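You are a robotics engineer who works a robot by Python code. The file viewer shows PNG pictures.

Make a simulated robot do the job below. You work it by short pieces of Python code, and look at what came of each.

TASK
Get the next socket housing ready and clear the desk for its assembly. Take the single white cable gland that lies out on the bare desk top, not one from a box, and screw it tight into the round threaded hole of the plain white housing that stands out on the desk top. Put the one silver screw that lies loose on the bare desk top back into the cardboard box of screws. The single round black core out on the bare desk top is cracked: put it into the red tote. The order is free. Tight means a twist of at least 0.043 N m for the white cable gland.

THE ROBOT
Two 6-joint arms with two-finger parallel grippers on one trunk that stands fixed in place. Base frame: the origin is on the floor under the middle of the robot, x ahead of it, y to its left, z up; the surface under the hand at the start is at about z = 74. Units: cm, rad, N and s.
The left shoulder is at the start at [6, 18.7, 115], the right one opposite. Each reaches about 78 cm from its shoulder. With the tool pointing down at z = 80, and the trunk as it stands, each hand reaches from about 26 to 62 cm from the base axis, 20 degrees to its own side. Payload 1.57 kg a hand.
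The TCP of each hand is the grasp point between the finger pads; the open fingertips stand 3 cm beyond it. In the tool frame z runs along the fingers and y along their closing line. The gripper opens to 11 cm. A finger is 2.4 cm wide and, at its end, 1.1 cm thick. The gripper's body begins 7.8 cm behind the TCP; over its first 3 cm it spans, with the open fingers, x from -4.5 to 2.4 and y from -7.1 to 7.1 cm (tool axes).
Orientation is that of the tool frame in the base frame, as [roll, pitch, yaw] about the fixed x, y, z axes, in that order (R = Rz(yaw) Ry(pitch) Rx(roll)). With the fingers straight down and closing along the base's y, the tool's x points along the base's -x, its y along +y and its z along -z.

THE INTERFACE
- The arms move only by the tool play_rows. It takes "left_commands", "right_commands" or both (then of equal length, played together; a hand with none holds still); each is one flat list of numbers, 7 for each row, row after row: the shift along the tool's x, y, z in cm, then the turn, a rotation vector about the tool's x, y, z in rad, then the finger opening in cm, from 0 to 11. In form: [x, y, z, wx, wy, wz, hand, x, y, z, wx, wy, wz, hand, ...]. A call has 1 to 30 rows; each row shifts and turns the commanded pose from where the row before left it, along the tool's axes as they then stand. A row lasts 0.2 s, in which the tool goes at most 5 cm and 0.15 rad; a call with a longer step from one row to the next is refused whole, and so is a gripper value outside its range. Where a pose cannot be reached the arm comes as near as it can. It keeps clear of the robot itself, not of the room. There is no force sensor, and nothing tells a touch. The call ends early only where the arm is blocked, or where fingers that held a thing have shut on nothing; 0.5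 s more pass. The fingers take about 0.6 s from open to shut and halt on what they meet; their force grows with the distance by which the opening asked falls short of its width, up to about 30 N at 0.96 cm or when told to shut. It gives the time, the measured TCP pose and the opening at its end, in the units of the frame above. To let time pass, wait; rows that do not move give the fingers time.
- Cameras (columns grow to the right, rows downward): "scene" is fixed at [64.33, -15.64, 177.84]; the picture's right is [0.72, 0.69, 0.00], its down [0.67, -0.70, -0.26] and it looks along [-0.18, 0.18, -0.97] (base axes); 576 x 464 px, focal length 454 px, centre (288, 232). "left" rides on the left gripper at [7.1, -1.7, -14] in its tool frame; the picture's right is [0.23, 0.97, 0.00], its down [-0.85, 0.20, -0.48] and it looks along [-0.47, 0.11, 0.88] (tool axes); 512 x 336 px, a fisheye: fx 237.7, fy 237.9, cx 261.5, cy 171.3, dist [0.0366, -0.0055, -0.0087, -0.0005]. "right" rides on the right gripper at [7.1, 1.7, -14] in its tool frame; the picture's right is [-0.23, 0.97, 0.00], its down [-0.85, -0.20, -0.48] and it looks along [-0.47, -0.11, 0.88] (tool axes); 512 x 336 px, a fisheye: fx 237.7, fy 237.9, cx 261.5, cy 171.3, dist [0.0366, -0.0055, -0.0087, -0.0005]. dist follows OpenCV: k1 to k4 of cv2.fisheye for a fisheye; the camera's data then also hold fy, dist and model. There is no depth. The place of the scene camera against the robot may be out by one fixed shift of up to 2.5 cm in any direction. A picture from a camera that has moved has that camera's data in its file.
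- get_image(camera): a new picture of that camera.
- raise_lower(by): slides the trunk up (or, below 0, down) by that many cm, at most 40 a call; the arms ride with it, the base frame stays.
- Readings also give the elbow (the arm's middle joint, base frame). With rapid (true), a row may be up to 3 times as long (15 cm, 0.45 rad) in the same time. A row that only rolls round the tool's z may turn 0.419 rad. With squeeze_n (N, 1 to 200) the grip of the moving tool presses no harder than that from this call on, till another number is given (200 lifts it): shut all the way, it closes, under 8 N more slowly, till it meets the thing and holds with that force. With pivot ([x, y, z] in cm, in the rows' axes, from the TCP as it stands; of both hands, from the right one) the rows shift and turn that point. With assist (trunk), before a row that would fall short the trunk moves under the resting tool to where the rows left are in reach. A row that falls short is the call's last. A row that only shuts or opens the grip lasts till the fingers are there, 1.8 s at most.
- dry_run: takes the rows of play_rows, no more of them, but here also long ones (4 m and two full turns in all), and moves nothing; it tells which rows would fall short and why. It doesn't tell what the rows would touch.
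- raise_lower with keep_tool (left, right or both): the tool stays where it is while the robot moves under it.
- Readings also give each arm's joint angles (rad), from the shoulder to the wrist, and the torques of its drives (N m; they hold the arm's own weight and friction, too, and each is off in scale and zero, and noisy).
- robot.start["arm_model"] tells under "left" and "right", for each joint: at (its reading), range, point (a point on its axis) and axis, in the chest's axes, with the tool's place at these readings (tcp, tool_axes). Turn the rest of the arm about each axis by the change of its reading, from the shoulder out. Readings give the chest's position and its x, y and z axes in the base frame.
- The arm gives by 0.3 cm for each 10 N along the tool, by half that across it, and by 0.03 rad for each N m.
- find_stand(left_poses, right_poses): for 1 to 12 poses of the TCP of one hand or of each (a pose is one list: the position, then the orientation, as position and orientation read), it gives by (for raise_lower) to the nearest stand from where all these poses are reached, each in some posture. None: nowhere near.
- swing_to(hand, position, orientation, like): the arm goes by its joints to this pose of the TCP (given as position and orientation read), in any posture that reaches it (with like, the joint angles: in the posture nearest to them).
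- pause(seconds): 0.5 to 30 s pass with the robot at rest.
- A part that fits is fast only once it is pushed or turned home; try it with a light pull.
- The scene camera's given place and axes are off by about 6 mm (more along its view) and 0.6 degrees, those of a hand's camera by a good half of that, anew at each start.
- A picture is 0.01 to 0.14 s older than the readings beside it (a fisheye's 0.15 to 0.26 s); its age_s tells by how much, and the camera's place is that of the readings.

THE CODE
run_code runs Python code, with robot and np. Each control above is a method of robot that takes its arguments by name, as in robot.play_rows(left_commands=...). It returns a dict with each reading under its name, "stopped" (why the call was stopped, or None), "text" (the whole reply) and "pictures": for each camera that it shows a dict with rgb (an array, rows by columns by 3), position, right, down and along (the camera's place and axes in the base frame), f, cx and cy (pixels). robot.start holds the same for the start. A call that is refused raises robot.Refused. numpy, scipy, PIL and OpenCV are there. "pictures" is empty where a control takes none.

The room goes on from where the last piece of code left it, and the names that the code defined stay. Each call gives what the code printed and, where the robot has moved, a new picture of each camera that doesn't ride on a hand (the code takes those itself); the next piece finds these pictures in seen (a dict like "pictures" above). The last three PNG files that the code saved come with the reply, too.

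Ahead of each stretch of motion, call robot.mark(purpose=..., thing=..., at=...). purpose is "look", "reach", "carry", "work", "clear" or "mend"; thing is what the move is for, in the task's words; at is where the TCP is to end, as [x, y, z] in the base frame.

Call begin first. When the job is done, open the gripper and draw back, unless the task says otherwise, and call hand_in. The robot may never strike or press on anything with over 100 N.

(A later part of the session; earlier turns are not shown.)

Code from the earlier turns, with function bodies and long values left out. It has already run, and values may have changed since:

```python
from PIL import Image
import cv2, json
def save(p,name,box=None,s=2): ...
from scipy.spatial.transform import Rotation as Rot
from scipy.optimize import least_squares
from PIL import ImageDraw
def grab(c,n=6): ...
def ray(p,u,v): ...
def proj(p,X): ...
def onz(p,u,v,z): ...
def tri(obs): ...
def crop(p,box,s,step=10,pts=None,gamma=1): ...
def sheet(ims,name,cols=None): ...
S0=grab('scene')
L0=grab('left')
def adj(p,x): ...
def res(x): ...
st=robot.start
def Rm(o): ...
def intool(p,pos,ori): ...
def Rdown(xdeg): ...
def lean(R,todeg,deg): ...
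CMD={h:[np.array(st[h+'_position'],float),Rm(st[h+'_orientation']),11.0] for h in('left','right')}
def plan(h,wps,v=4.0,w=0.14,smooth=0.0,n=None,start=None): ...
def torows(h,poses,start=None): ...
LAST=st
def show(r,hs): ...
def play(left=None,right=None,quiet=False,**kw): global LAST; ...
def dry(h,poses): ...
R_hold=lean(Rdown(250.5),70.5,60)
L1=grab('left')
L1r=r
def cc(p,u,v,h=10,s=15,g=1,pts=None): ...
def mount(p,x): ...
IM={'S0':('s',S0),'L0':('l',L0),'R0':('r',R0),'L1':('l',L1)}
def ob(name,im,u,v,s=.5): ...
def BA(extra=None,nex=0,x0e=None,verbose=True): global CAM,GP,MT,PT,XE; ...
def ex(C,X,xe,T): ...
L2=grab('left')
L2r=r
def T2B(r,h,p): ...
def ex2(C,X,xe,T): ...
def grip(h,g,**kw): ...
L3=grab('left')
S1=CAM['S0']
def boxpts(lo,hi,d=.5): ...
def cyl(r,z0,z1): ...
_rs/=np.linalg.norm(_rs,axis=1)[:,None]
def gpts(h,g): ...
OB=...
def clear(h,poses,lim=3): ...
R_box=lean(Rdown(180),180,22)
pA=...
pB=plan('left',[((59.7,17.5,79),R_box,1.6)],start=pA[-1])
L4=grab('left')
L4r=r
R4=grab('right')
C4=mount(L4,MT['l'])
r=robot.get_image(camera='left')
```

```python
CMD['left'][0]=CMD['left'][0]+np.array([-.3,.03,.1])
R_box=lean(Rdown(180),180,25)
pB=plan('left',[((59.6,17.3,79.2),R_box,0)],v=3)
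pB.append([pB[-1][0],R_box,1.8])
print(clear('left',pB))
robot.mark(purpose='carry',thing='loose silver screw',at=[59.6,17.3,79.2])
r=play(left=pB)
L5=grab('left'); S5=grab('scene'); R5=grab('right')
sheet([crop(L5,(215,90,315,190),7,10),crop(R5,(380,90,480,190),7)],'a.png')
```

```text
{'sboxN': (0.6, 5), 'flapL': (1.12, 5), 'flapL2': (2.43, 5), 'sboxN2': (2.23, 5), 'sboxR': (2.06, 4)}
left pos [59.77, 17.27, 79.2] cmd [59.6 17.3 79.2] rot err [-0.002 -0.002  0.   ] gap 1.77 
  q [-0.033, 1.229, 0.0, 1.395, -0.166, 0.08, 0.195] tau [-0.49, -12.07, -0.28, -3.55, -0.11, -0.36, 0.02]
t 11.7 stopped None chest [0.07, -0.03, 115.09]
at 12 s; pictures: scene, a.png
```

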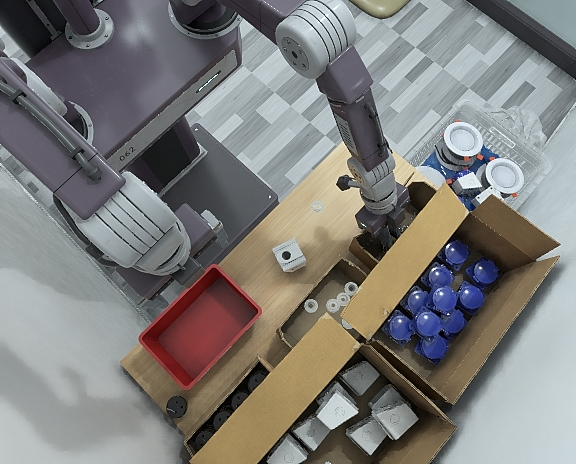

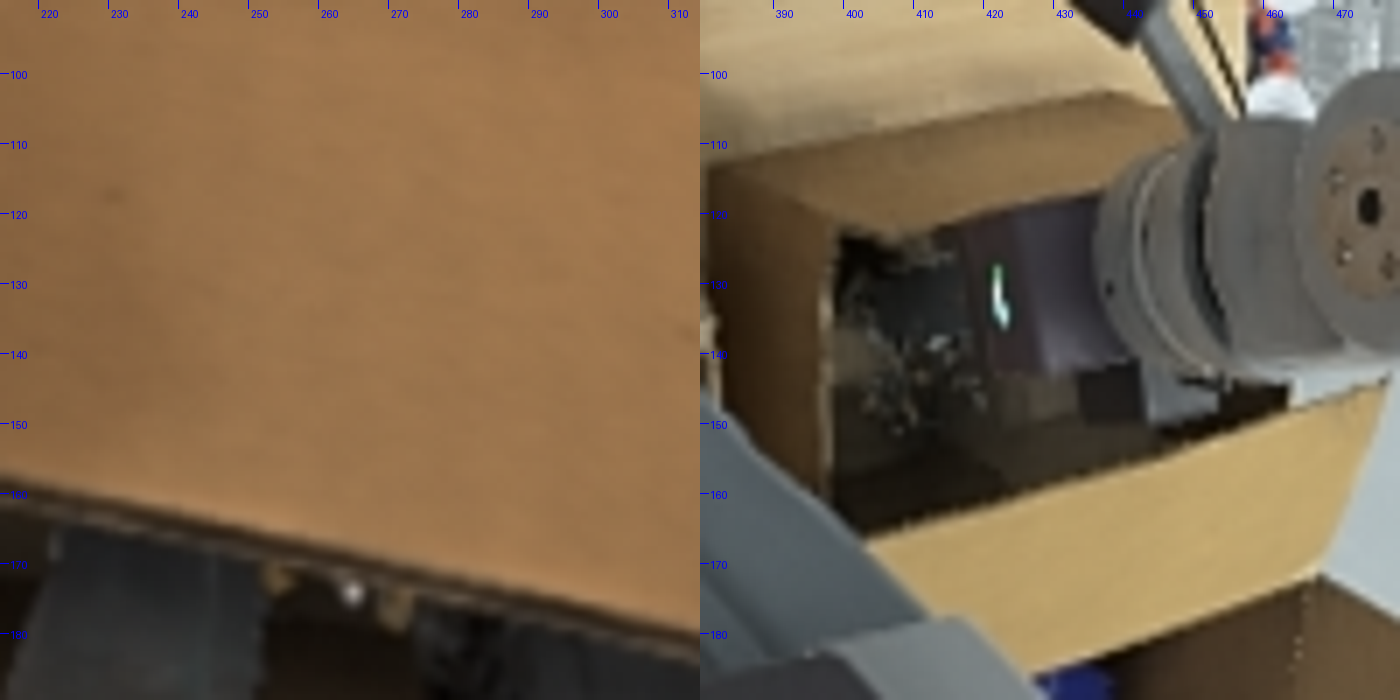

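```python
AM=st['arm_model']; CH=np.array([0.03,-0.03,115.05]); CHR=np.array(st['chest axes']).T
def fk(h,q,allp=False):
    m=AM[h]; R=np.eye(3); t=np.zeros(3); pts=[]
    for i in range(7):
        a=np.array(m['axis'][i]); p=np.array(m['point'][i]); pts.append(CH+CHR@(R@p+t))
        if np.linalg.norm(a)<.5: continue
        Q=Rot.from_rotvec(a/np.linalg.norm(a)*(q[i]-m['at'][i])).as_matrix()
        t=R@(p-Q@p)+t; R=R@Q
    o=(CH+CHR@(R@np.array(m['tcp'])+t),CHR@R@np.array(m['tool_axes']).T)
    return o+(np.array(pts),) if allp else o
def ik(h,p,R,q0):
    def f(q):
        a,b=fk(h,q); return np.concatenate([a-p,20*Rot.from_matrix(b@R.T).as_rotvec(),[q[2]],.01*(q-q0)])
    s=least_squares(f,np.array(q0,float)); return s.x,np.linalg.norm(s.fun[:6])
def jpath(h,poses,q=None,every=1):
    q=np.array(q if q is not None else LAST[h+'_joint angles'])
    for i,(p,R,g) in enumerate(poses):
        q,e=ik(h,p,R,q)
        if i%every==0 or i==len(poses)-1: print(i,np.round(p,1),q.round(2),round(e,2))
    return q
for r_ in(L1r,L2r,L4r,LAST): print(fk('left',r_['left_joint angles'])[0].round(2),r_['left_position'])
R_wait=lean(Rdown(255),75,45)
pC=plan('left',[((55,17.3,89),R_box,1.8),((50,20,91),lean(Rdown(215),110,18),5),((47,24,87),R_wait,8.5)],smooth=1.0)
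print(clear('left',pC)); q=jpath('left',pC)
pH=plan('left',[((48.9,5.2,81.4),R_hold,8.5),((47.1,-0.6,77.8),R_hold,8.5)],start=pC[-1]); print(clear('left',pH)); jpath('left',pH,q,3)
```

```text
[41.59 21.28 82.1 ] [41.84, 21.4, 82.04]
[41.67 21.53 77.23] [41.95, 21.52, 76.99]
[55.19 17.51 89.05] [55.4, 17.47, 88.92]
[59.58 17.26 79.33] [59.77, 17.27, 79.2]
{'flapL': (2.04, 0), 'sboxN': (0.59, 0), 'sboxN2': (2.97, 16)}
0 [58.8 17.3 80.9] [-0.03  1.16 -0.    1.47 -0.2   0.07  0.23] 0.0
1 [57.2 17.3 84.3] [-0.03  1.03 -0.    1.62 -0.25  0.06  0.28] 0.0
2 [55.7 17.4 87.3] [-0.03  0.91 -0.    1.73 -0.24  0.06  0.27] 0.0
3 [54.5 17.6 89. ] [-0.02  0.85 -0.    1.76  0.11  0.14 -0.02] 0.0
4 [53.6 18.  89.5] [ 0.02  0.84 -0.    1.73  0.26  0.25 -0.1 ] 0.0
5 [52.8 18.5 89.9] [ 0.06  0.83 -0.    1.7   0.34  0.36 -0.09] 0.0
6 [52.  18.9 90.2] [ 0.1   0.83 -0.    1.67  0.39  0.47 -0.06] 0.0
7 [51.2 19.4 90.5] [ 0.14  0.84 -0.    1.64  0.44  0.57 -0.03] 0.0
8 [50.4 19.8 90.8] [0.18 0.85 0.   1.6  0.48 0.67 0.01] 0.0
9 [49.8 20.3 90.6] [0.22 0.89 0.   1.54 0.49 0.77 0.09] 0.0
10 [49.3 20.9 90.1] [0.25 0.95 0.   1.45 0.48 0.89 0.17] 0.0
11 [48.9 21.5 89.5] [ 0.29  1.02 -0.    1.35  0.49  1.    0.25] 0.0
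12 [48.5 22.  89. ] [0.32 1.09 0.   1.25 0.5  1.12 0.33] 0.0
13 [48.1 22.6 88.4] [ 0.36  1.17 -0.    1.15  0.51  1.23  0.42] 0.0
14 [47.6 23.2 87.8] [0.4  1.25 0.   1.04 0.53 1.33 0.5 ] 0.0
15 [47.2 23.7 87.3] [0.43 1.34 0.   0.92 0.55 1.44 0.59] 0.0
16 [47. 24. 87.] [ 0.45  1.39 -0.    0.85  0.57  1.5   0.64] 0.0
{'sboxN': (0.0, 5), 'sboxN2': (2.85, 7), 'sboxR': (0.0, 4), 'gbox': (0.0, 5), 'flapL2': (1.25, 7), 'flapL': (1.87, 7)}
0 [47.2 22.2 86.5] [ 0.42  1.41 -0.    0.85  0.6   1.49  0.65] 0.0
3 [48.3 11.2 83.2] [ 0.23  1.62 -0.    0.64  0.78  1.54  0.73] 0.0
6 [47.6  1.  78.8] [ 0.04  1.91 -0.    0.25  0.93  1.55  0.88] 0.19
7 [47.1 -0.6 77.8] [ 0.01  1.93 -0.    0.25  0.95  1.52  0.88] 0.17
at 12 s; pictures: none, as the robot has not moved
```

```python
OB['gbox']=((55.6,-15,74),(67,5.7,81.5)); OB['sboxR']=((54.9,9.5,74),(67,10.6,83.3)); OB['sboxN']=((54.9,10,74),(55.6,25,83.3))
R_wait=lean(Rdown(255),75,45)
pC=plan('left',[((55.4,17.3,89),lean(Rdown(180),180,21),1.8),((50,20,90.5),lean(Rdown(215),110,18),5),((46,24,86),R_wait,8.0)],smooth=1.0)
print(clear('left',pC))
robot.mark(purpose='clear',thing='loose silver screw',at=[46,24,86])
r=play(left=pC)
L6=grab('left'); L6r=r; S6=grab('scene'); R6=grab('right')
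save(L6,'a.png',None,2.5)
C6=mount(L6,MT['l']); g=proj(C6,(43.1,11.9,75.3)); hh=proj(C6,(47,-1,78))
sheet([cc(L6,*g,20,17),cc(L6,*hh,35,10)],'b.png')
sheet([crop(S0,(345,190,435,280),8),crop(S6,(345,190,435,280),8)],'c.png')
```

```text
{'flapL': (1.94, 0), 'sboxN': (0.71, 0)}
left pos [46.23, 24.09, 86.13] cmd [46. 24. 86.] rot err [-0.001 -0.002 -0.001] gap 7.84 
  q [0.459, 1.363, 0.0, 0.939, 0.569, 1.443, 0.597] tau [-0.1, -12.97, -0.26, -2.91, 0.49, 0.84, -0.06]
t 15.4 stopped None chest [0.15, 0.1, 114.92]
at 15 s; pictures: scene, a.png, b.png, c.png
```

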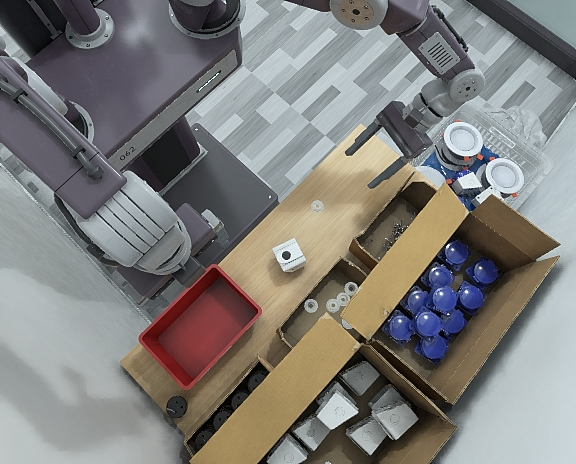

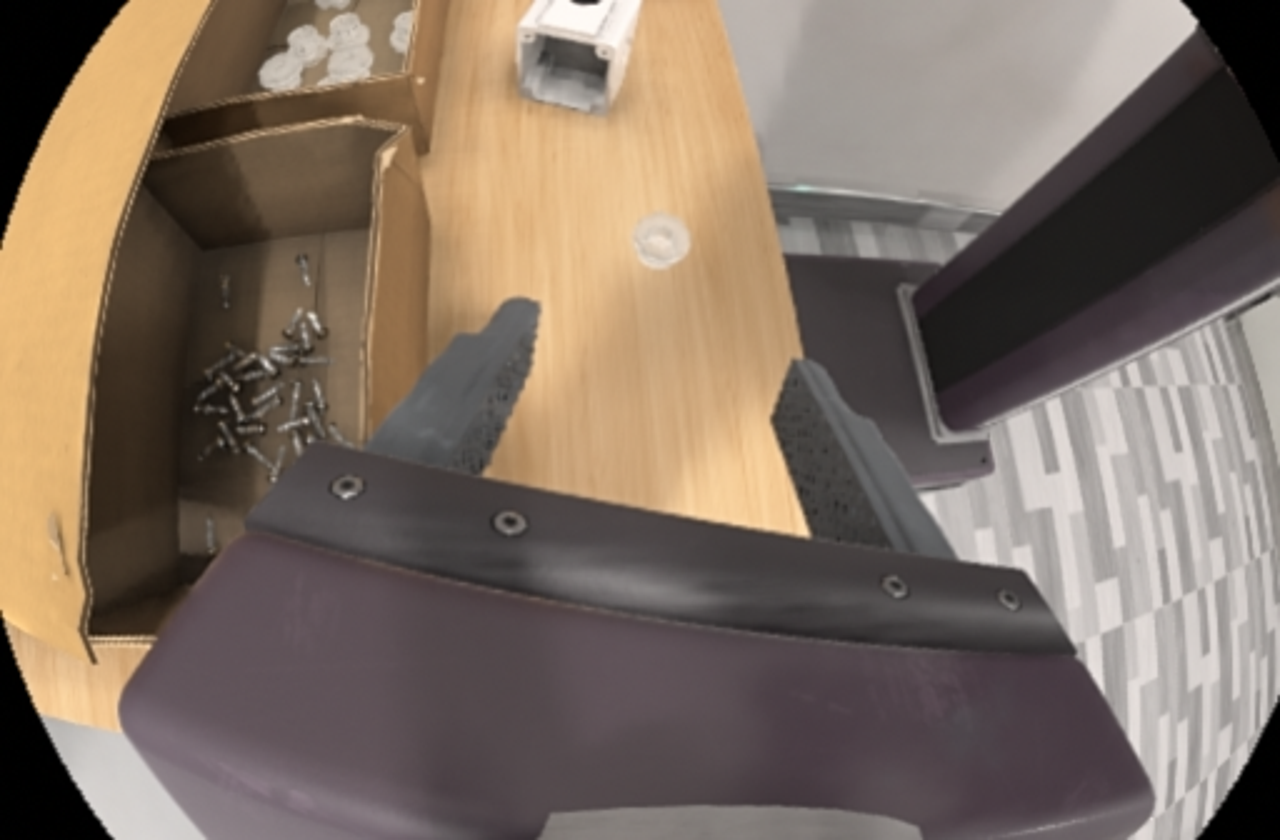

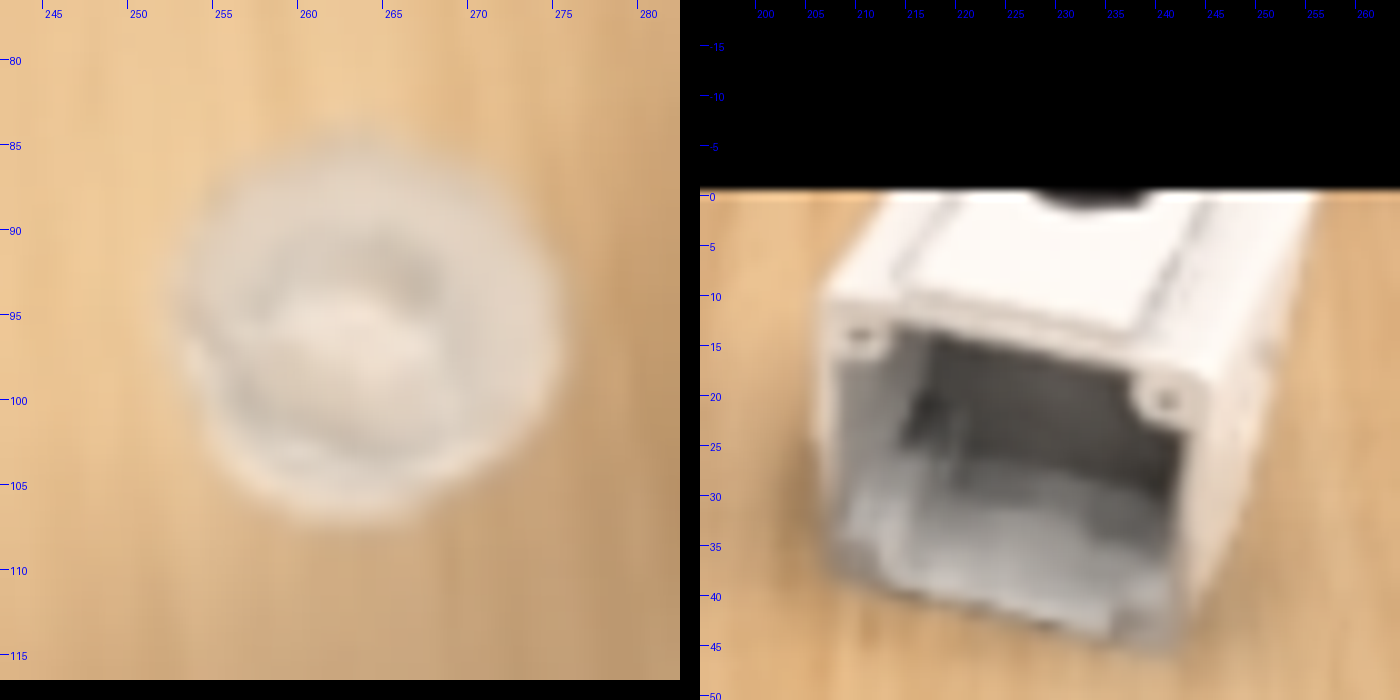

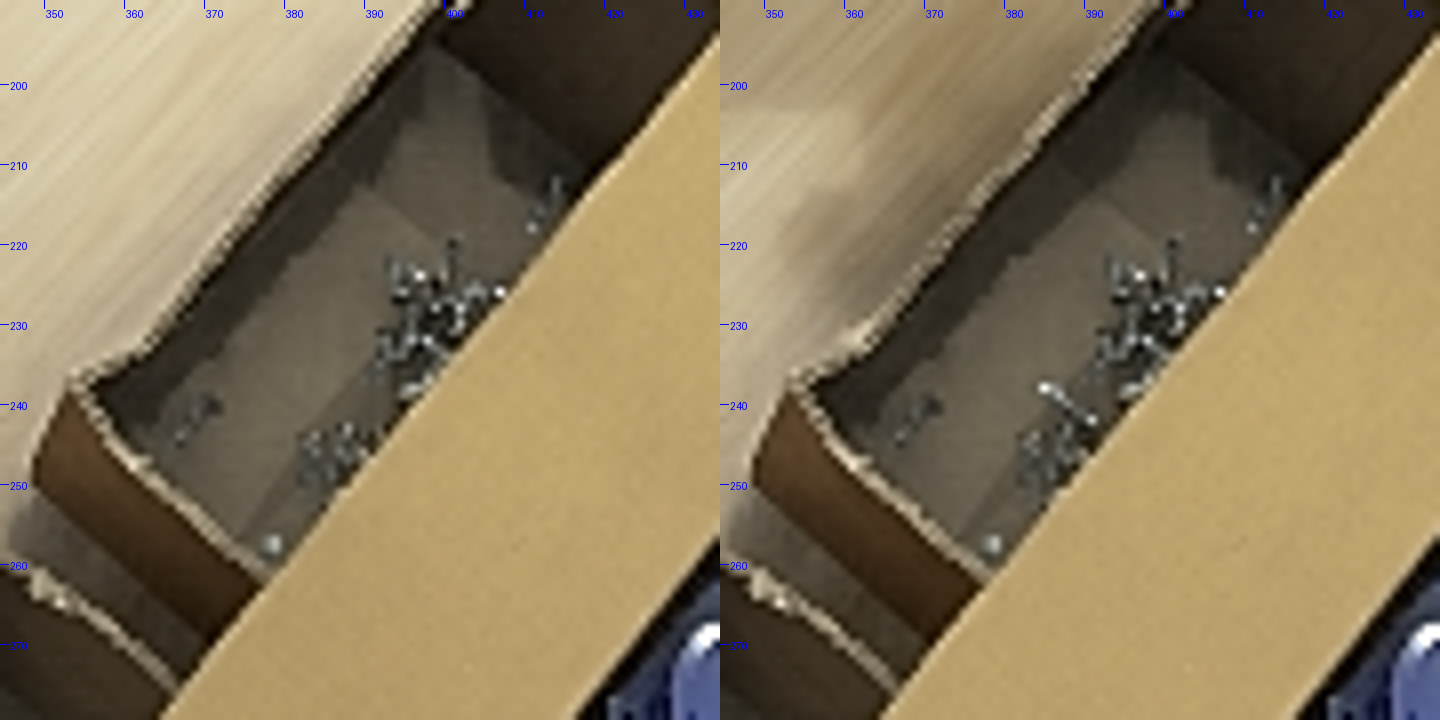

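```python
CMD['left'][0]=CMD['left'][0]+np.array([.12,0,0])
CR=CAM['R0']
print('core crack',tri([(S1,174.2,412),(CR,174,150.8)]),tri([(S1,176.3,401.6),(CR,177.3,144)]),tri([(S1,166.3,408),(CR,168.7,145.2)]))
cc_=onz(S1,176.2,406.3,77.4); print(cc_)
print('box',onz(S1,183.5,442,87),onz(S1,215,410,87),onz(CR,482/2.5,398/2.5,74),'tote',onz(S1,160,364,82.4),onz(S1,225,353,82.4),'wall',onz(CR,208,63,0),onz(C6,775/2.5,217/2.5,0),onz(C6,775/2.5,184/2.5,10))
print([ (r_['right_position'],r_['right_orientation']) for r_ in (st,L1r,L2r,L4r,L6r)])
CMD['right'][0]=np.mean([r_['right_position'] for r_ in (st,L1r,L2r,L4r,L6r)],0)
OB['corebox']=((57.4,-44,74),(68,-21,80)); OB['corebox2']=((58.1,-44,80),(68,-20.5,87.3)); OB['toteF']=((51.2,-36,74),(52.2,-13.8,82.6))
R_core=lean(lean(Rdown(90),90,10),180,4)
gp=np.array([cc_[0],cc_[1],76.3]); tcpC=gp-1.8*R_core[:,2]; preC=tcpC-8*R_core[:,2]
pD=plan('right',[(tcpC-14*R_core[:,2],lean(lean(Rdown(100),90,10),180,4),6.6),(preC,R_core,6.4)],smooth=2)
pE=plan('right',[(tcpC,R_core,6.4)],start=pD[-1])
print(tcpC,len(pD),clear('right',pD),clear('right',pE)); q=jpath('right',pD+pE,every=4)
print(fk('right',q,True)[2].round(1))
```

```text
core crack (array([ 52.51, -41.22,  77.16]), [0.1, 0.1]) (array([ 51.24, -39.76,  76.85]), [0.03, 0.03]) (array([ 50.77, -41.82,  77.38]), [0.06, 0.06])
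[ 51.97049609 -40.2280059   77.4       ]
box [ 58.39260355 -41.09368927  87.        ] [ 58.59565082 -33.3251927   87.        ] [ 57.04259808 -38.65963002  74.        ] tote [ 44.27911572 -35.86843121  82.4       ] [ 52.14264895 -25.39381286  82.4       ] wall [ 35.18575327 -43.84888835   0.        ] [ -2.12363922 -44.33345915   0.        ] [  1.20560461 -45.59223061  10.        ]
[([43.09, -17.83, 113.17], [3.141, -0.002, 3.141]), ([43.07, -17.81, 113.2], [3.141, -0.002, 3.141]), ([43.06, -17.81, 113.21], [3.141, -0.002, 3.141]), ([43.07, -17.82, 113.2], [3.141, -0.002, 3.141]), ([42.97, -17.77, 113.25], [3.141, -0.002, 3.141])]
[ 51.846842   -39.91543918  78.06833586] 13 {'corebox2': (2.07, 12), 'toteR': (1.8, 12)} {'wall': (1.81, 2), 'corebox': (0.82, 2), 'corebox2': (1.07, 2), 'toteR': (1.69, 1), 'toteF': (2.69, 2)}
0 [ 43.4 -18.7 112.2] [-0.    0.33  0.    1.55 -0.    1.25  0.07] 0.0
4 [ 46.4 -26.3 104. ] [ 0.15  0.49 -0.    1.64 -0.06  0.95  0.48] 0.0
8 [ 49.4 -33.8  95.8] [ 0.27  0.76 -0.    1.52 -0.16  0.76  0.98] 0.0
12 [ 51.3 -38.5  85.9] [ 0.34  1.07 -0.    1.31 -0.24  0.65  1.42] 0.0
15 [ 51.8 -39.9  78.1] [ 0.37  1.32 -0.    1.11 -0.25  0.6   1.41] 0.0
[[  5.9 -18.8 105.1]
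 [  5.9 -18.8 115.1]
 [ 13.7 -21.7 117.2]
 [ 32.5 -28.9 118.8]
 [ 39.8 -31.7 114.9]
 [ 50.2 -35.7 101.9]
 [ 50.7 -36.9  95.1]]
at 15 s; pictures: none, as the robot has not moved
```

```python
CMD['right'][0]=np.array([43.0,-17.83,113.27]); CMD['right'][1]=Rdown(180)
pD=plan('right',[(tcpC-14*R_core[:,2],lean(lean(Rdown(100),90,10),180,4),6.4),(preC,R_core,6.2)],smooth=2)
robot.mark(purpose='reach',thing='cracked black core',at=tcpC.round(1).tolist())
r=play(right=pD)
R7=grab('right'); R7r=r; S7=grab('scene')
C7=mount(R7,MT['r'])
def circ(c,rad,n=24): return np.array([[c[0]+rad*np.cos(a),c[1]+rad*np.sin(a),c[2]] for a in np.linspace(0,2*np.pi,n,endpoint=False)])
save(R7,'a.png',None,2.5)
cc(R7,*proj(C7,(51.93,-40.33,76.5)),50,10,.6,pts=proj(C7,np.vstack([circ((51.93,-40.33,77),2.17),circ((51.93,-40.33,74),2.17,12)]))).save('b.png')
```

```text
right pos [51.67, -38.7, 86.13] cmd [ 51.3  -38.53  85.93] rot err [-0.003  0.    -0.002] gap 6.1 
  q [0.346, 1.066, 0.0, 1.307, -0.234, 0.653, 1.41] tau [-0.17, -14.3, -0.03, -3.42, -0.11, -0.14, -0.03]
t 19.1 stopped None chest [0.19, 0.02, 114.94]
at 19 s; pictures: scene, a.png, b.png
```

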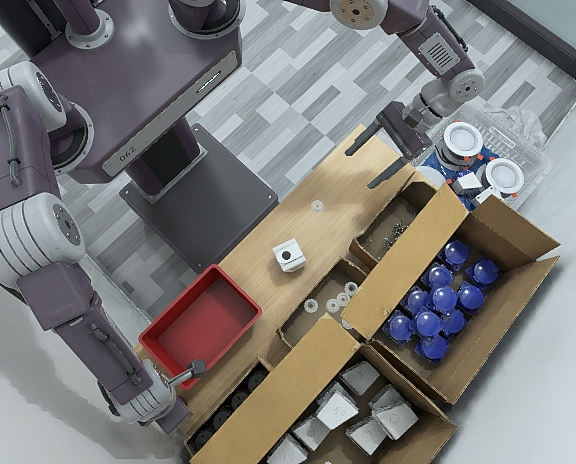

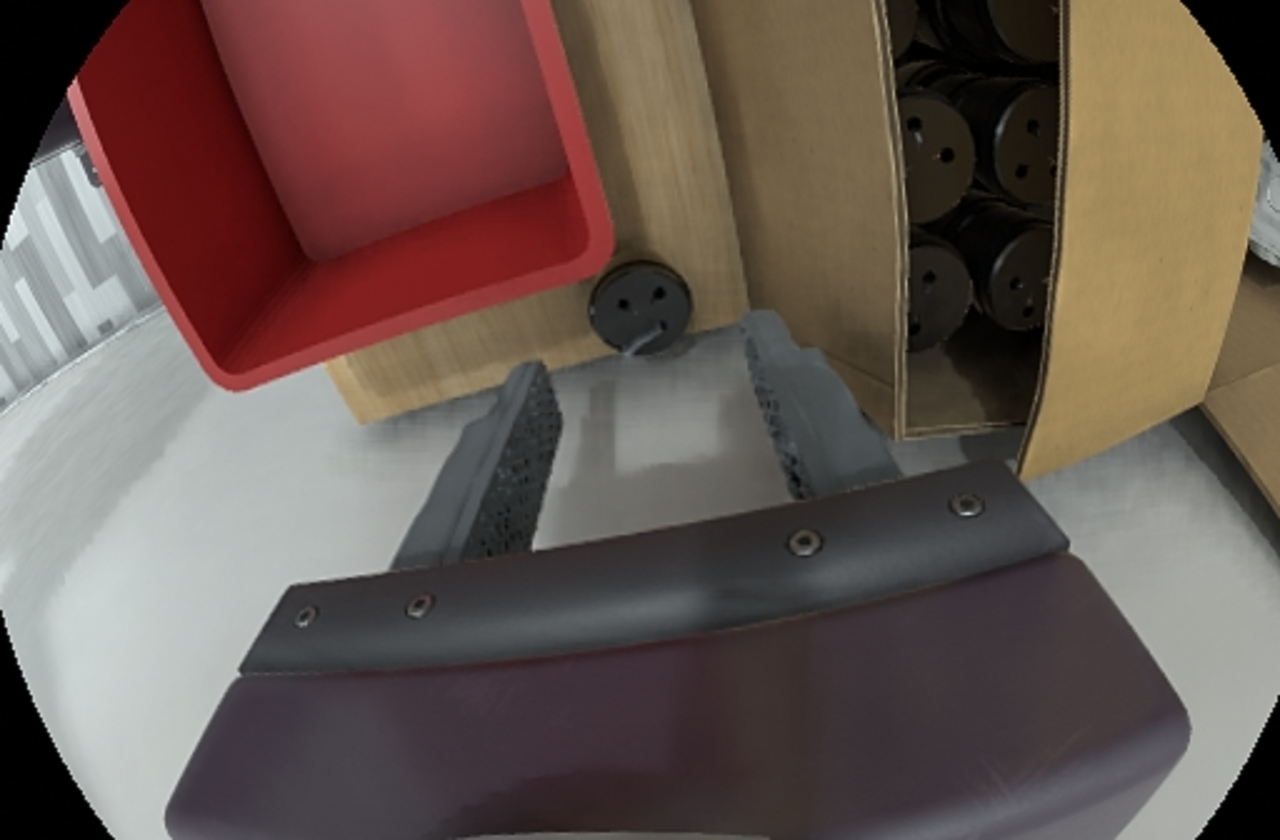

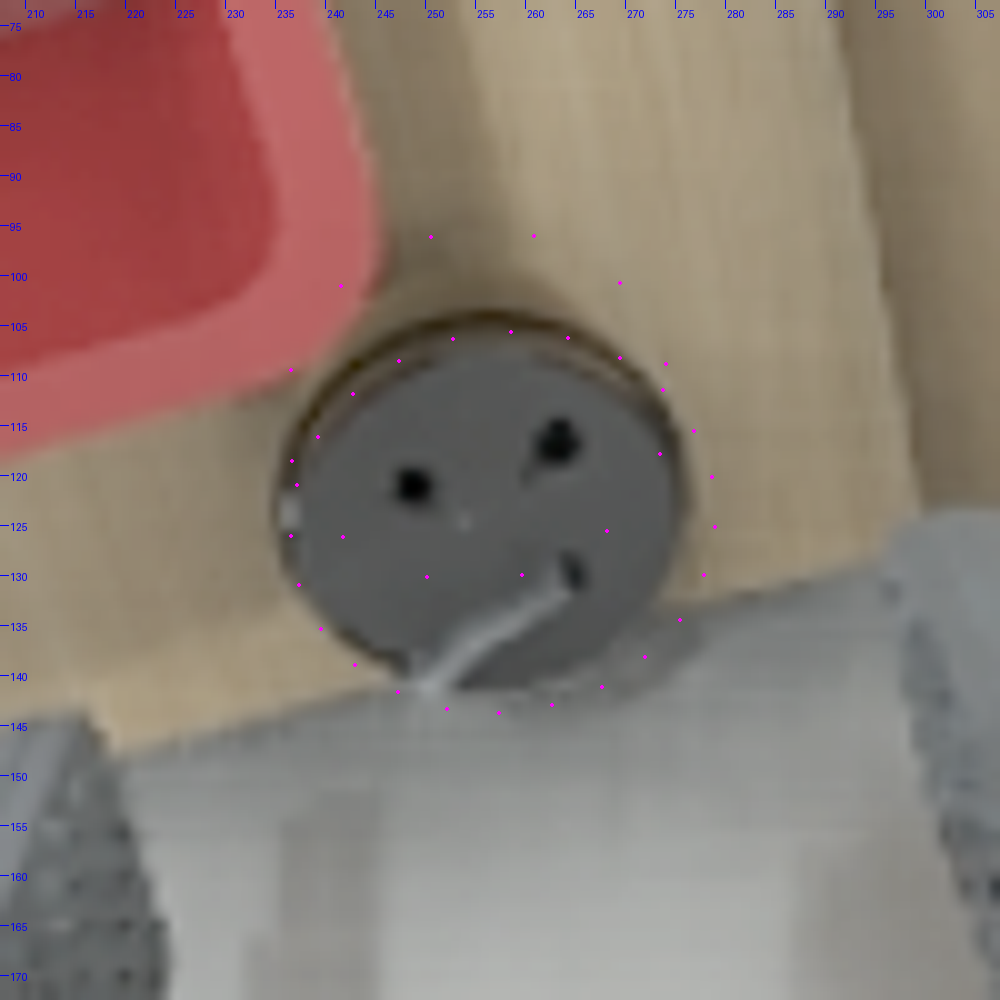

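```python
IM['R7']=('r',R7)
for k,s,r7,r0 in [('c1',(176.3,401.6),(248.8,121),(177.3,144)),('c2',(181.4,406.3),(263.2,116.7),None),('c3',(175.3,411.6),(264.3,129.7),None),('c4',(166.3,408),(250,141),(168.7,145.2))]:
    ob(k,'S0',*s,.5); ob(k,'R7',*r7,.5)
    if r0: ob(k,'R0',*r0,.6)
ob('deskcornerR','R7',360/2.5-.5,424/2.5-.5,.8)
ob('cb','R7',897/2.5-.5,440/2.5-.5,1); ob('cb','S0',183,442,.8)
ob('fl','R7',1021/2.5-.5,480/2.5-.5,1); ob('fl','S0',188.5,461,.8)
BA(ex2,1,[74.])
C7=CAM['R7'];S1=CAM['S0']
zt=np.mean([PT[k][2] for k in('c1','c2','c3')])
def fitc(C,uvs,z):
    X=np.array([onz(C,u,v,z)[:2] for u,v in uvs]); s=least_squares(lambda x:np.linalg.norm(X-x[:2],axis=1)-x[2],[*X.mean(0),1]); return s.x.round(2)
print('top',zt,fitc(C7,[(237.5,124),(256,107.3),(274.5,124),(256,141.3),(243,113),(269,112),(269,136)],zt))
for z in(75,75.5,76,76.5): print(z,fitc(C7,[(234.7,123),(256,103.5),(276.5,122),(241,110),(271,109)],z))
print('tcp from cam',R7['position']-Rm(R7r['right_orientation'])@np.array([7.18,1.75,-14.15]),fk('right',R7r['right_joint angles'])[0])
print('box foot',onz(C7,299.5,123,74),onz(C7,291,73,74),'top',onz(C7,357,140,87),onz(C7,356,80,87))
crop(R7,(340,0,440,150),7,gamma=.45).save('a.png')
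```

```text
rms 0.4083926694077413 max 1.925916623659131
s [-1.919 -1.152  1.828  0.    -0.01   0.004]
l [-0.228  0.219  0.147 -0.003  0.004  0.004]
r [ 0.016 -0.041  0.243 -0.003  0.004  0.003]
grip [ 2.44  4.55  2.5  -8.69  1.3   2.83]
hole [46.67 -2.14 80.19] [0.06 0.06 0.21] {'S0': [-0.2, 0.1], 'L0': [0.1, -0.1], 'R0': [0.2, 0.1]}
h_a [43.26 -3.14 79.69] [0.16 0.15 0.47] {'S0': [-0.2, -0.4], 'L0': [0.2, -0.5], 'R0': [-0.1, 1.1]}
h_c [48.59 -5.01 79.58] [0.17 0.16 0.46] {'S0': [-0.1, -0.0], 'L0': [0.0, 0.2], 'R0': [-0.1, -0.1]}
h_d [50.44  0.13 79.85] [0.17 0.16 0.46] {'S0': [0.1, 0.1], 'L0': [-0.0, -0.1], 'R0': [0.1, 0.0]}
screwhead [42.1  22.05 74.35] [0.05 0.08 0.2 ] {'S0': [0.2, 0.1], 'L0': [0.0, -0.0], 'R0': [0.1, -0.1], 'L1': [0.0, 0.2], 'L2': [-0.0, -0.3], 'R2': [0.1, -0.2]}
screwtip [42.38 20.55 74.16] [0.06 0.08 0.21] {'S0': [0.0, 0.2], 'L0': [-0.2, 0.1], 'R0': [0.4, 0.3], 'L1': [0.1, 0.6], 'L2': [0.2, -0.3]}
deskcornerL [35.8  35.68 74.02] [0.19 0.24 0.23] {'S0': [-0.5, -0.2], 'L0': [0.3, 0.7], 'R0': [-0.6, -0.1]}
deskcornerR [ 35.97 -43.31  74.  ] [0.15 0.16 0.22] {'S0': [0.2, 0.1], 'L0': [-0.4, 0.2], 'R0': [-0.6, 0.2], 'R7': [-0.2, -0.1]}
tote_nl [ 37.23 -14.24  82.25] [0.15 0.17 0.44] {'S0': [0.4, -0.5], 'L0': [0.0, 0.4], 'R0': [-0.6, -0.2]}
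tote_fl [ 51.58 -14.33  82.32] [0.17 0.17 0.43] {'S0': [0.4, 0.1], 'L0': [-0.3, -0.3], 'R0': [0.1, -0.1]}
tote_fr [ 51.55 -35.34  82.62] [0.18 0.26 0.47] {'S0': [-0.5, -0.1], 'L0': [0.2, -0.1], 'R0': [0.3, 0.4]}
tote_nr [ 37.27 -35.43  82.28] [0.16 0.27 0.5 ] {'S0': [-0.1, -0.2], 'L0': [0.2, 0.0], 'R0': [-0.1, 0.2]}
b1 [19.11 17.06 24.55] [0.22 0.11 0.57] {'L0': [0.1, 0.1], 'S0': [0.0, -0.0], 'R0': [-0.4, -0.7]}
b2 [ 19.11 -17.03  24.55] [0.22 0.11 0.57] {'L0': [-0.3, 0.1], 'R0': [-0.0, -0.0]}
b3 [-18.95  17.08  24.55] [0.44 0.11 0.57] {'L1': [0.0, -0.1], 'S0': [-0.1, 0.0]}
sb [54.49 29.95 84.26] [0.13 0.18 0.22] {'L0': [0.2, -0.7], 'L1': [-0.5, -0.1], 'S0': [0.3, -0.4], 'R0': [-0.9, -0.8]}
sbf [54.77 27.94 74.02] [0.13 0.15 0.23] {'L0': [0.4, -0.2], 'L1': [-0.1, -0.0], 'R0': [-1.1, 0.2]}
c1 [ 51.18 -39.63  76.92] [0.07 0.2  0.45] {'S0': [-0.2, -0.1], 'R7': [0.1, 0.0], 'R0': [0.3, -0.1]}
c2 [ 52.68 -39.44  77.19] [0.07 0.26 0.6 ] {'S0': [-0.0, -0.0], 'R7': [0.0, -0.0]}
c3 [ 52.47 -41.11  76.78] [0.07 0.26 0.53] {'S0': [-0.1, -0.1], 'R7': [0.1, -0.0]}
c4 [ 50.73 -41.76  77.23] [0.07 0.22 0.41] {'S0': [0.3, -0.0], 'R7': [0.0, 0.1], 'R0': [-0.0, -0.4]}
cb [ 58.26 -41.14  86.7 ] [0.12 0.21 0.26] {'R7': [0.0, -0.0], 'S0': [-0.1, -0.0]}
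fl [ 61.37 -41.91  88.89] [0.13 0.18 0.2 ] {'R7': [-0.1, 0.1], 'S0': [0.3, 0.0]}
extra [74.014] [0.204]
top 76.96546346663388 [ 51.78 -40.25   1.91]
75 [ 51.75 -41.02   2.31]
75.5 [ 51.76 -40.77   2.26]
76 [ 51.77 -40.52   2.21]
76.5 [ 51.79 -40.27   2.16]
tcp from cam [ 51.49039289 -38.693619    86.06849488] [ 51.3678049  -38.80368379  86.37350168]
box foot [ 56.71086817 -42.89342559  74.        ] [ 56.72606003 -36.70752578  74.        ] top [ 57.93500607 -37.79393408  87.        ] [ 57.94738199 -33.85785025  87.        ]
at 19 s; pictures: a.png
```

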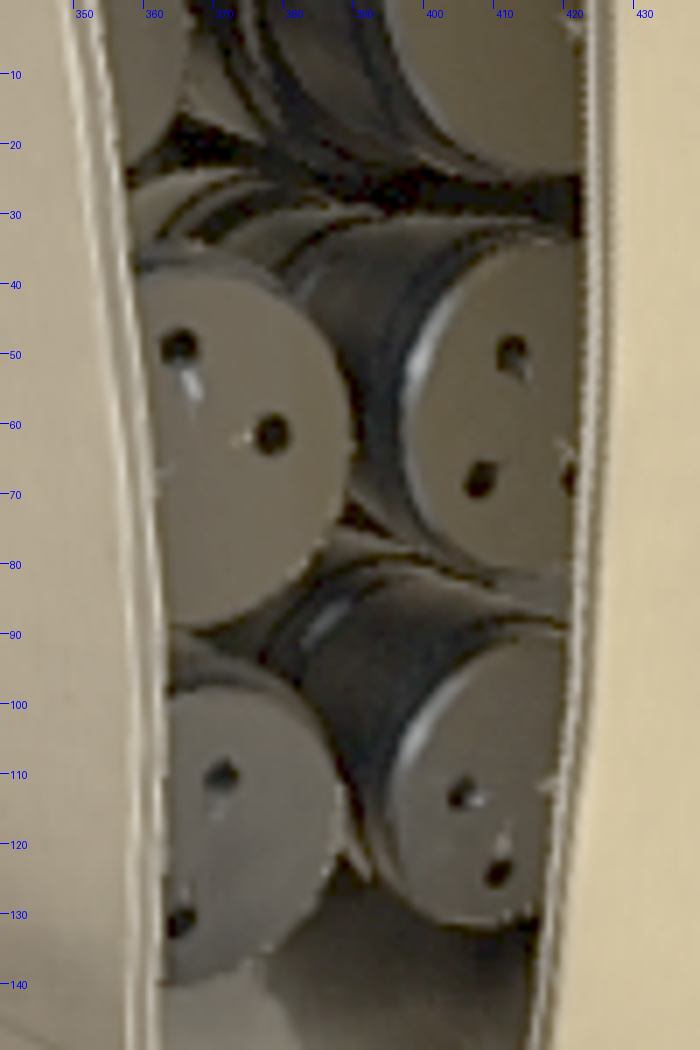

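```python
CMD['right'][0]=CMD['right'][0]+np.array([.25,-.17,.17])
R_core=lean(lean(Rdown(90),90,10),180,3)
gp=np.array([51.78,-40.25,76.2]); tcpC=gp-1.7*R_core[:,2]
pE=plan('right',[(tcpC,R_core,6.2)],v=3)
print(clear('right',pE))
r=play(right=pE)
R8=grab('right'); R8r=r
r=grip('right',0,squeeze_n=12)
R9=grab('right')
sheet([crop(R8,(195,85,325,215),5.5,gamma=.6),crop(R9,(195,85,325,215),5.5,gamma=.6)],'a.png')
```

```text
{'wall': (1.77, 3), 'corebox': (1.05, 3), 'corebox2': (1.09, 3), 'toteR': (1.72, 3), 'toteF': (2.51, 3)}
right pos [51.46, -39.93, 77.81] cmd [ 51.69 -39.95  77.87] rot err [ 0.     0.004 -0.002] gap 6.1 
  q [0.368, 1.318, 0.0, 1.129, -0.258, 0.599, 1.414] tau [-0.63, -14.94, 0.0, -3.48, -0.06, -0.05, -0.03]
t 20.4 stopped None chest [0.2, -0.0, 114.94]
right pos [51.47, -39.93, 77.86] cmd [ 51.69 -39.95  77.87] rot err [-0.001 -0.    -0.001] gap 4.15 
  q [0.368, 1.314, 0.0, 1.136, -0.26, 0.592, 1.419] tau [-0.47, -14.18, 0.16, -3.5, -0.16, -0.05, 0.0]
t 21.9 stopped None chest [0.21, 0.01, 114.94]
at 22 s; pictures: scene, a.png
```

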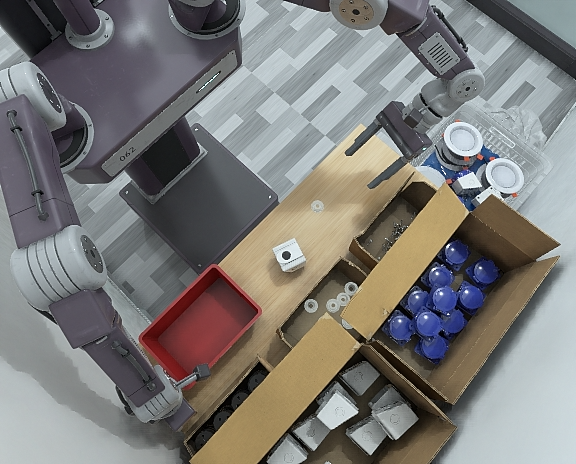

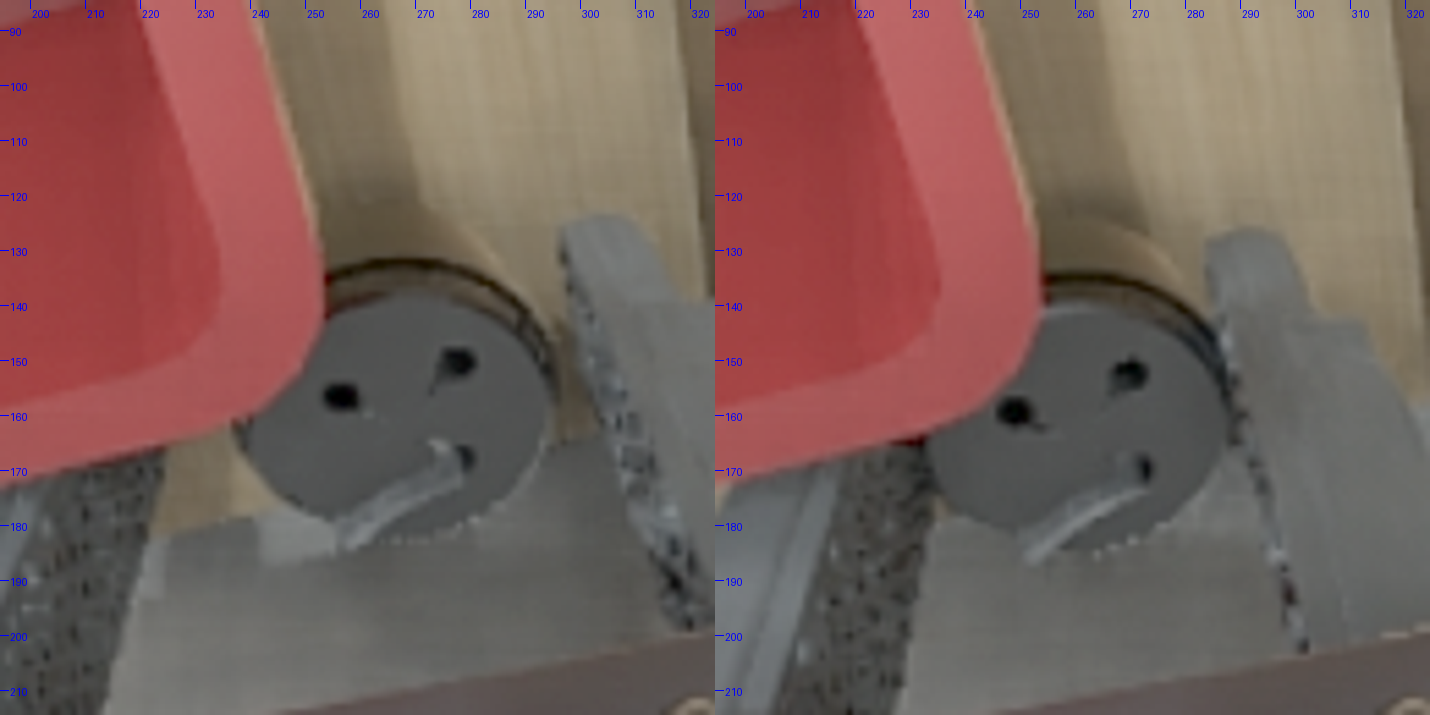

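```python
CMD['right'][0]=CMD['right'][0]+np.array([-.12,0,0])
Rz=lambda d:Rot.from_euler('z',d,degrees=True).as_matrix()
p0=CMD['right'][0]
pF=plan('right',[(p0+(-.3,.3,10.3),R_core,0),((49.5,-36,89.8),Rz(15)@R_core,0),((44.8,-27.5,89),Rz(50)@R_core,0),((44.3,-26,85.5),Rz(62)@R_core,0),((44.3,-26,78.2),Rz(75)@R_core,0)],v=3.5,smooth=.7)
print(len(pF),clear('right',pF)); print([p.round(1).tolist() for p,_,_ in pF])
robot.mark(purpose='carry',thing='cracked black core',at=[44.3,-26,78.2])
r=play(right=pF)
R10=grab('right'); R10r=r
sheet([crop(R9,(195,85,325,215),5.5,gamma=.6),crop(R10,(195,85,325,215),5.5,gamma=.6)],'a.png'); save(R10,'b.png',None,2)
```

```text
14 {'wall': (1.82, 0), 'corebox2': (1.26, 0), 'toteR': (2.0, 0), 'toteF': (2.03, 0), 'toteN': (2.69, 13)}
[[51.5, -39.9, 79.6], [51.4, -39.8, 83.0], [51.3, -39.7, 86.4], [50.8, -38.6, 88.5], [49.9, -36.8, 89.4], [48.9, -34.9, 89.7], [47.8, -33.0, 89.5], [46.8, -31.0, 89.3], [45.7, -29.1, 89.2], [44.8, -27.5, 88.4], [44.4, -26.4, 86.3], [44.3, -26.0, 83.3], [44.3, -26.0, 79.9], [44.3, -26.0, 78.2]]
right pos [44.43, -25.96, 78.25] cmd [ 44.3 -26.   78.2] rot err [-0.004  0.008  0.002] gap 4.15 
  q [0.213, 1.058, 0.0, 1.881, 0.901, 0.049, -0.845] tau [0.12, -11.52, 0.09, -1.2, -0.14, -0.11, 0.05]
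t 25.4 stopped None chest [0.14, 0.07, 114.94]
at 25 s; pictures: scene, a.png, b.png
```

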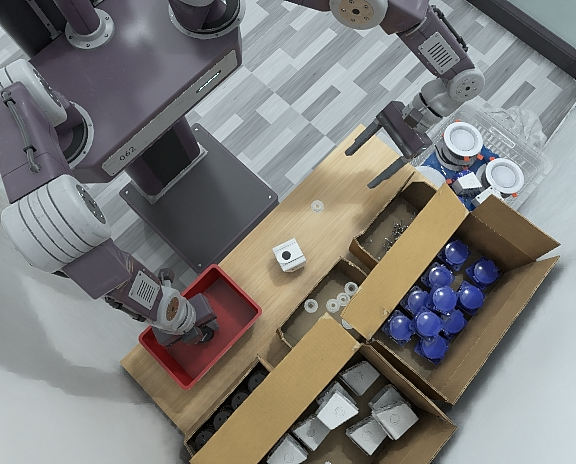

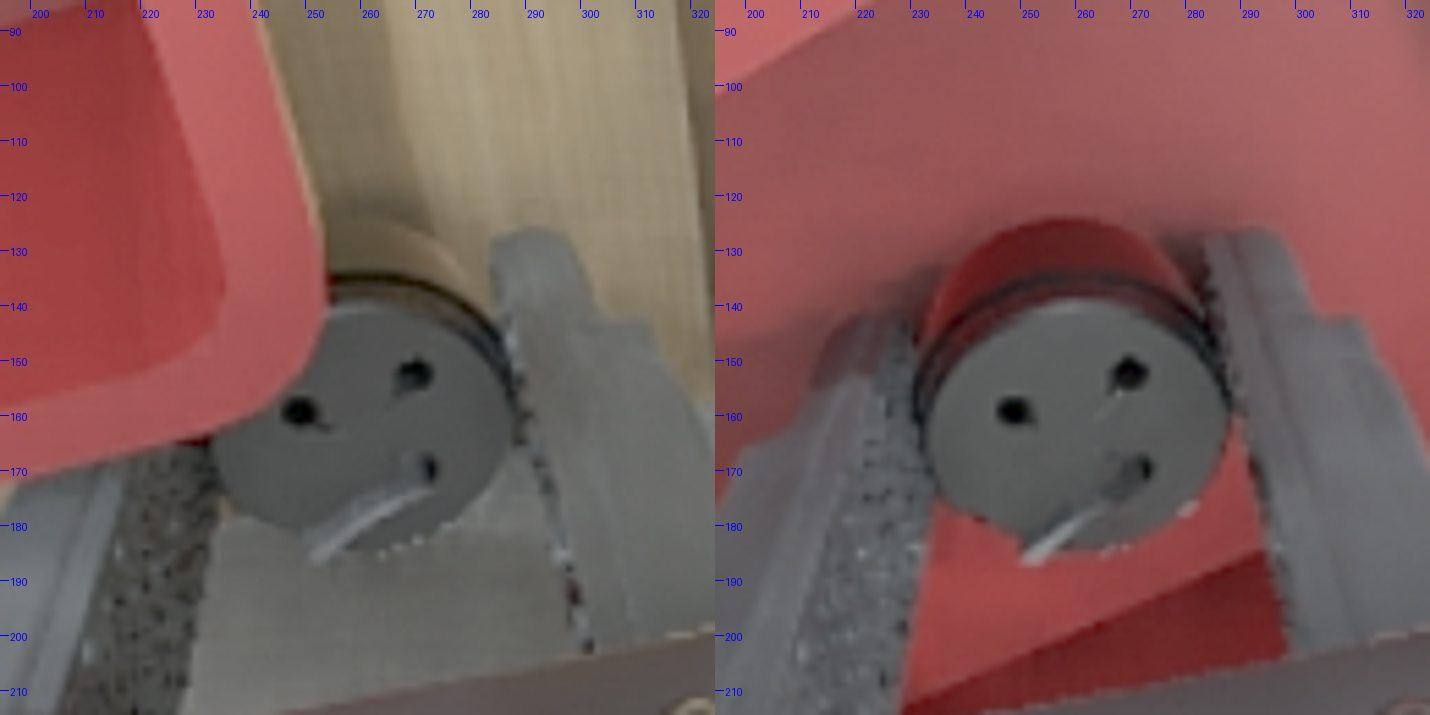

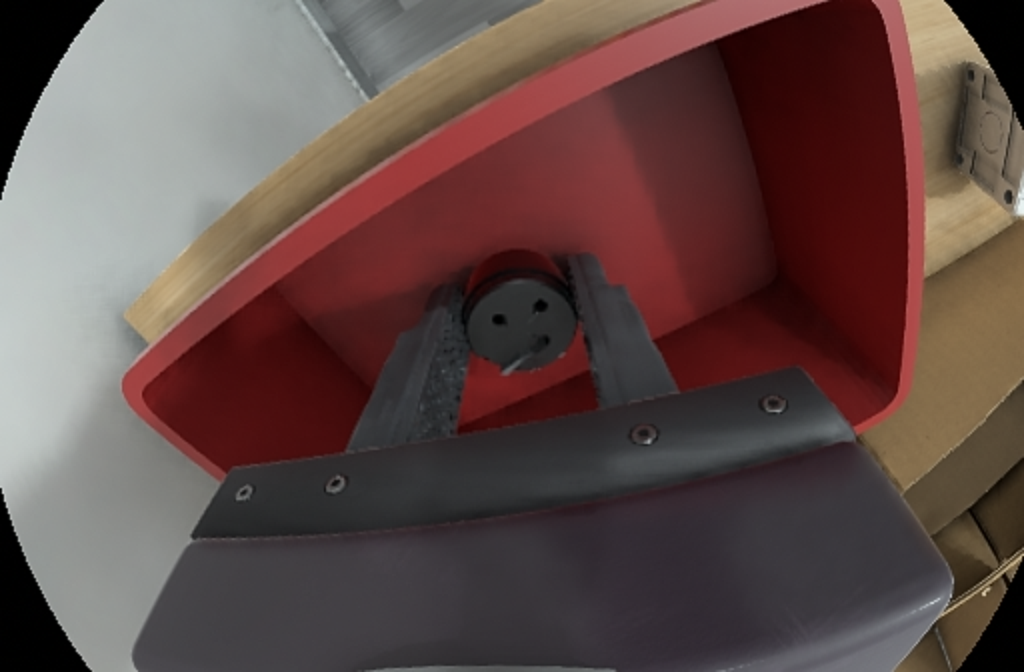

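```python
def rect(C,c,z,half=2.2,n=440,lohi=None,ch=None,pts=None):
    "top view: picture right = +x, up = +y"
    s=np.linspace(-half,half,n); X,Y=np.meshgrid(c[0]+s,c[1]-s)
    uv=proj(C,np.stack([X,Y,np.full_like(X,z)],-1).reshape(-1,3)).reshape(n,n,2).astype(np.float32)
    a=cv2.remap(C['rgb'].astype(np.float32),uv[...,0],uv[...,1],cv2.INTER_CUBIC)
    if ch is not None:
        a=a[...,ch] if ch<3 else a.mean(-1); m=np.hypot(X-c[0],Y-c[1]); v=a[(m>.6)&(m<1.35)]
        lo,hi=lohi or (v.min()-8,v.max()+5); a=np.repeat(((a-lo)/(hi-lo)*255)[...,None],3,-1)
    im=Image.fromarray(np.clip(a,0,255).astype(np.uint8)); d=ImageDraw.Draw(im)
    for k in np.arange(-int(half),int(half)+.1,.5):
        t=(k+half)/(2*half)*(n-1); d.line([t,n/2-3,t,n/2+3],fill=(255,0,0)); d.line([n/2-3,t,n/2+3,t],fill=(255,0,0))
    return im
C6=mount(L6,MT['l']); C3=mount(L3,MT['l'])
print(onz(CAM['L1'],292.9,27.4,75),onz(CAM['L2'],304.6,18,75))
for z in(74.8,75.2,75.6): print(z,fitc(CAM['L1'],[(273.7,26),(292,10),(310.5,28),(292,45.8),(279,14.5),(305.5,40)],z),fitc(CAM['L2'],[(279.5,17),(327,19),(304,41.7),(286,34),(320,35),(287,0),(319,0)],z),fitc(C6,[(252.8,95),(275.7,96),(263,107.3),(256,103.8),(272,103.2)],z))
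G=(43.1,12.0)
sheet([rect(C,G,75.7,ch=3) for C in(CAM['L1'],CAM['L2'],C3,C6,CAM['L0'],mount(R6,MT['r']))],'a.png',3)
crop(L4,(55,70,160,135),12,gamma=1.6).save('b.png')
```

```text
[43.05420823 11.88166889 75.        ] [42.97596505 11.92119138 75.        ]
74.8 [43.09 11.91  1.57] [43.02 11.89  1.6 ] [42.81 11.59  1.54]
75.2 [43.12 11.96  1.54] [43.06 11.97  1.56] [42.91 11.85  1.52]
75.6 [43.15 12.02  1.51] [43.1  12.05  1.52] [43.01 12.11  1.49]
at 25 s; pictures: a.png, b.png
```

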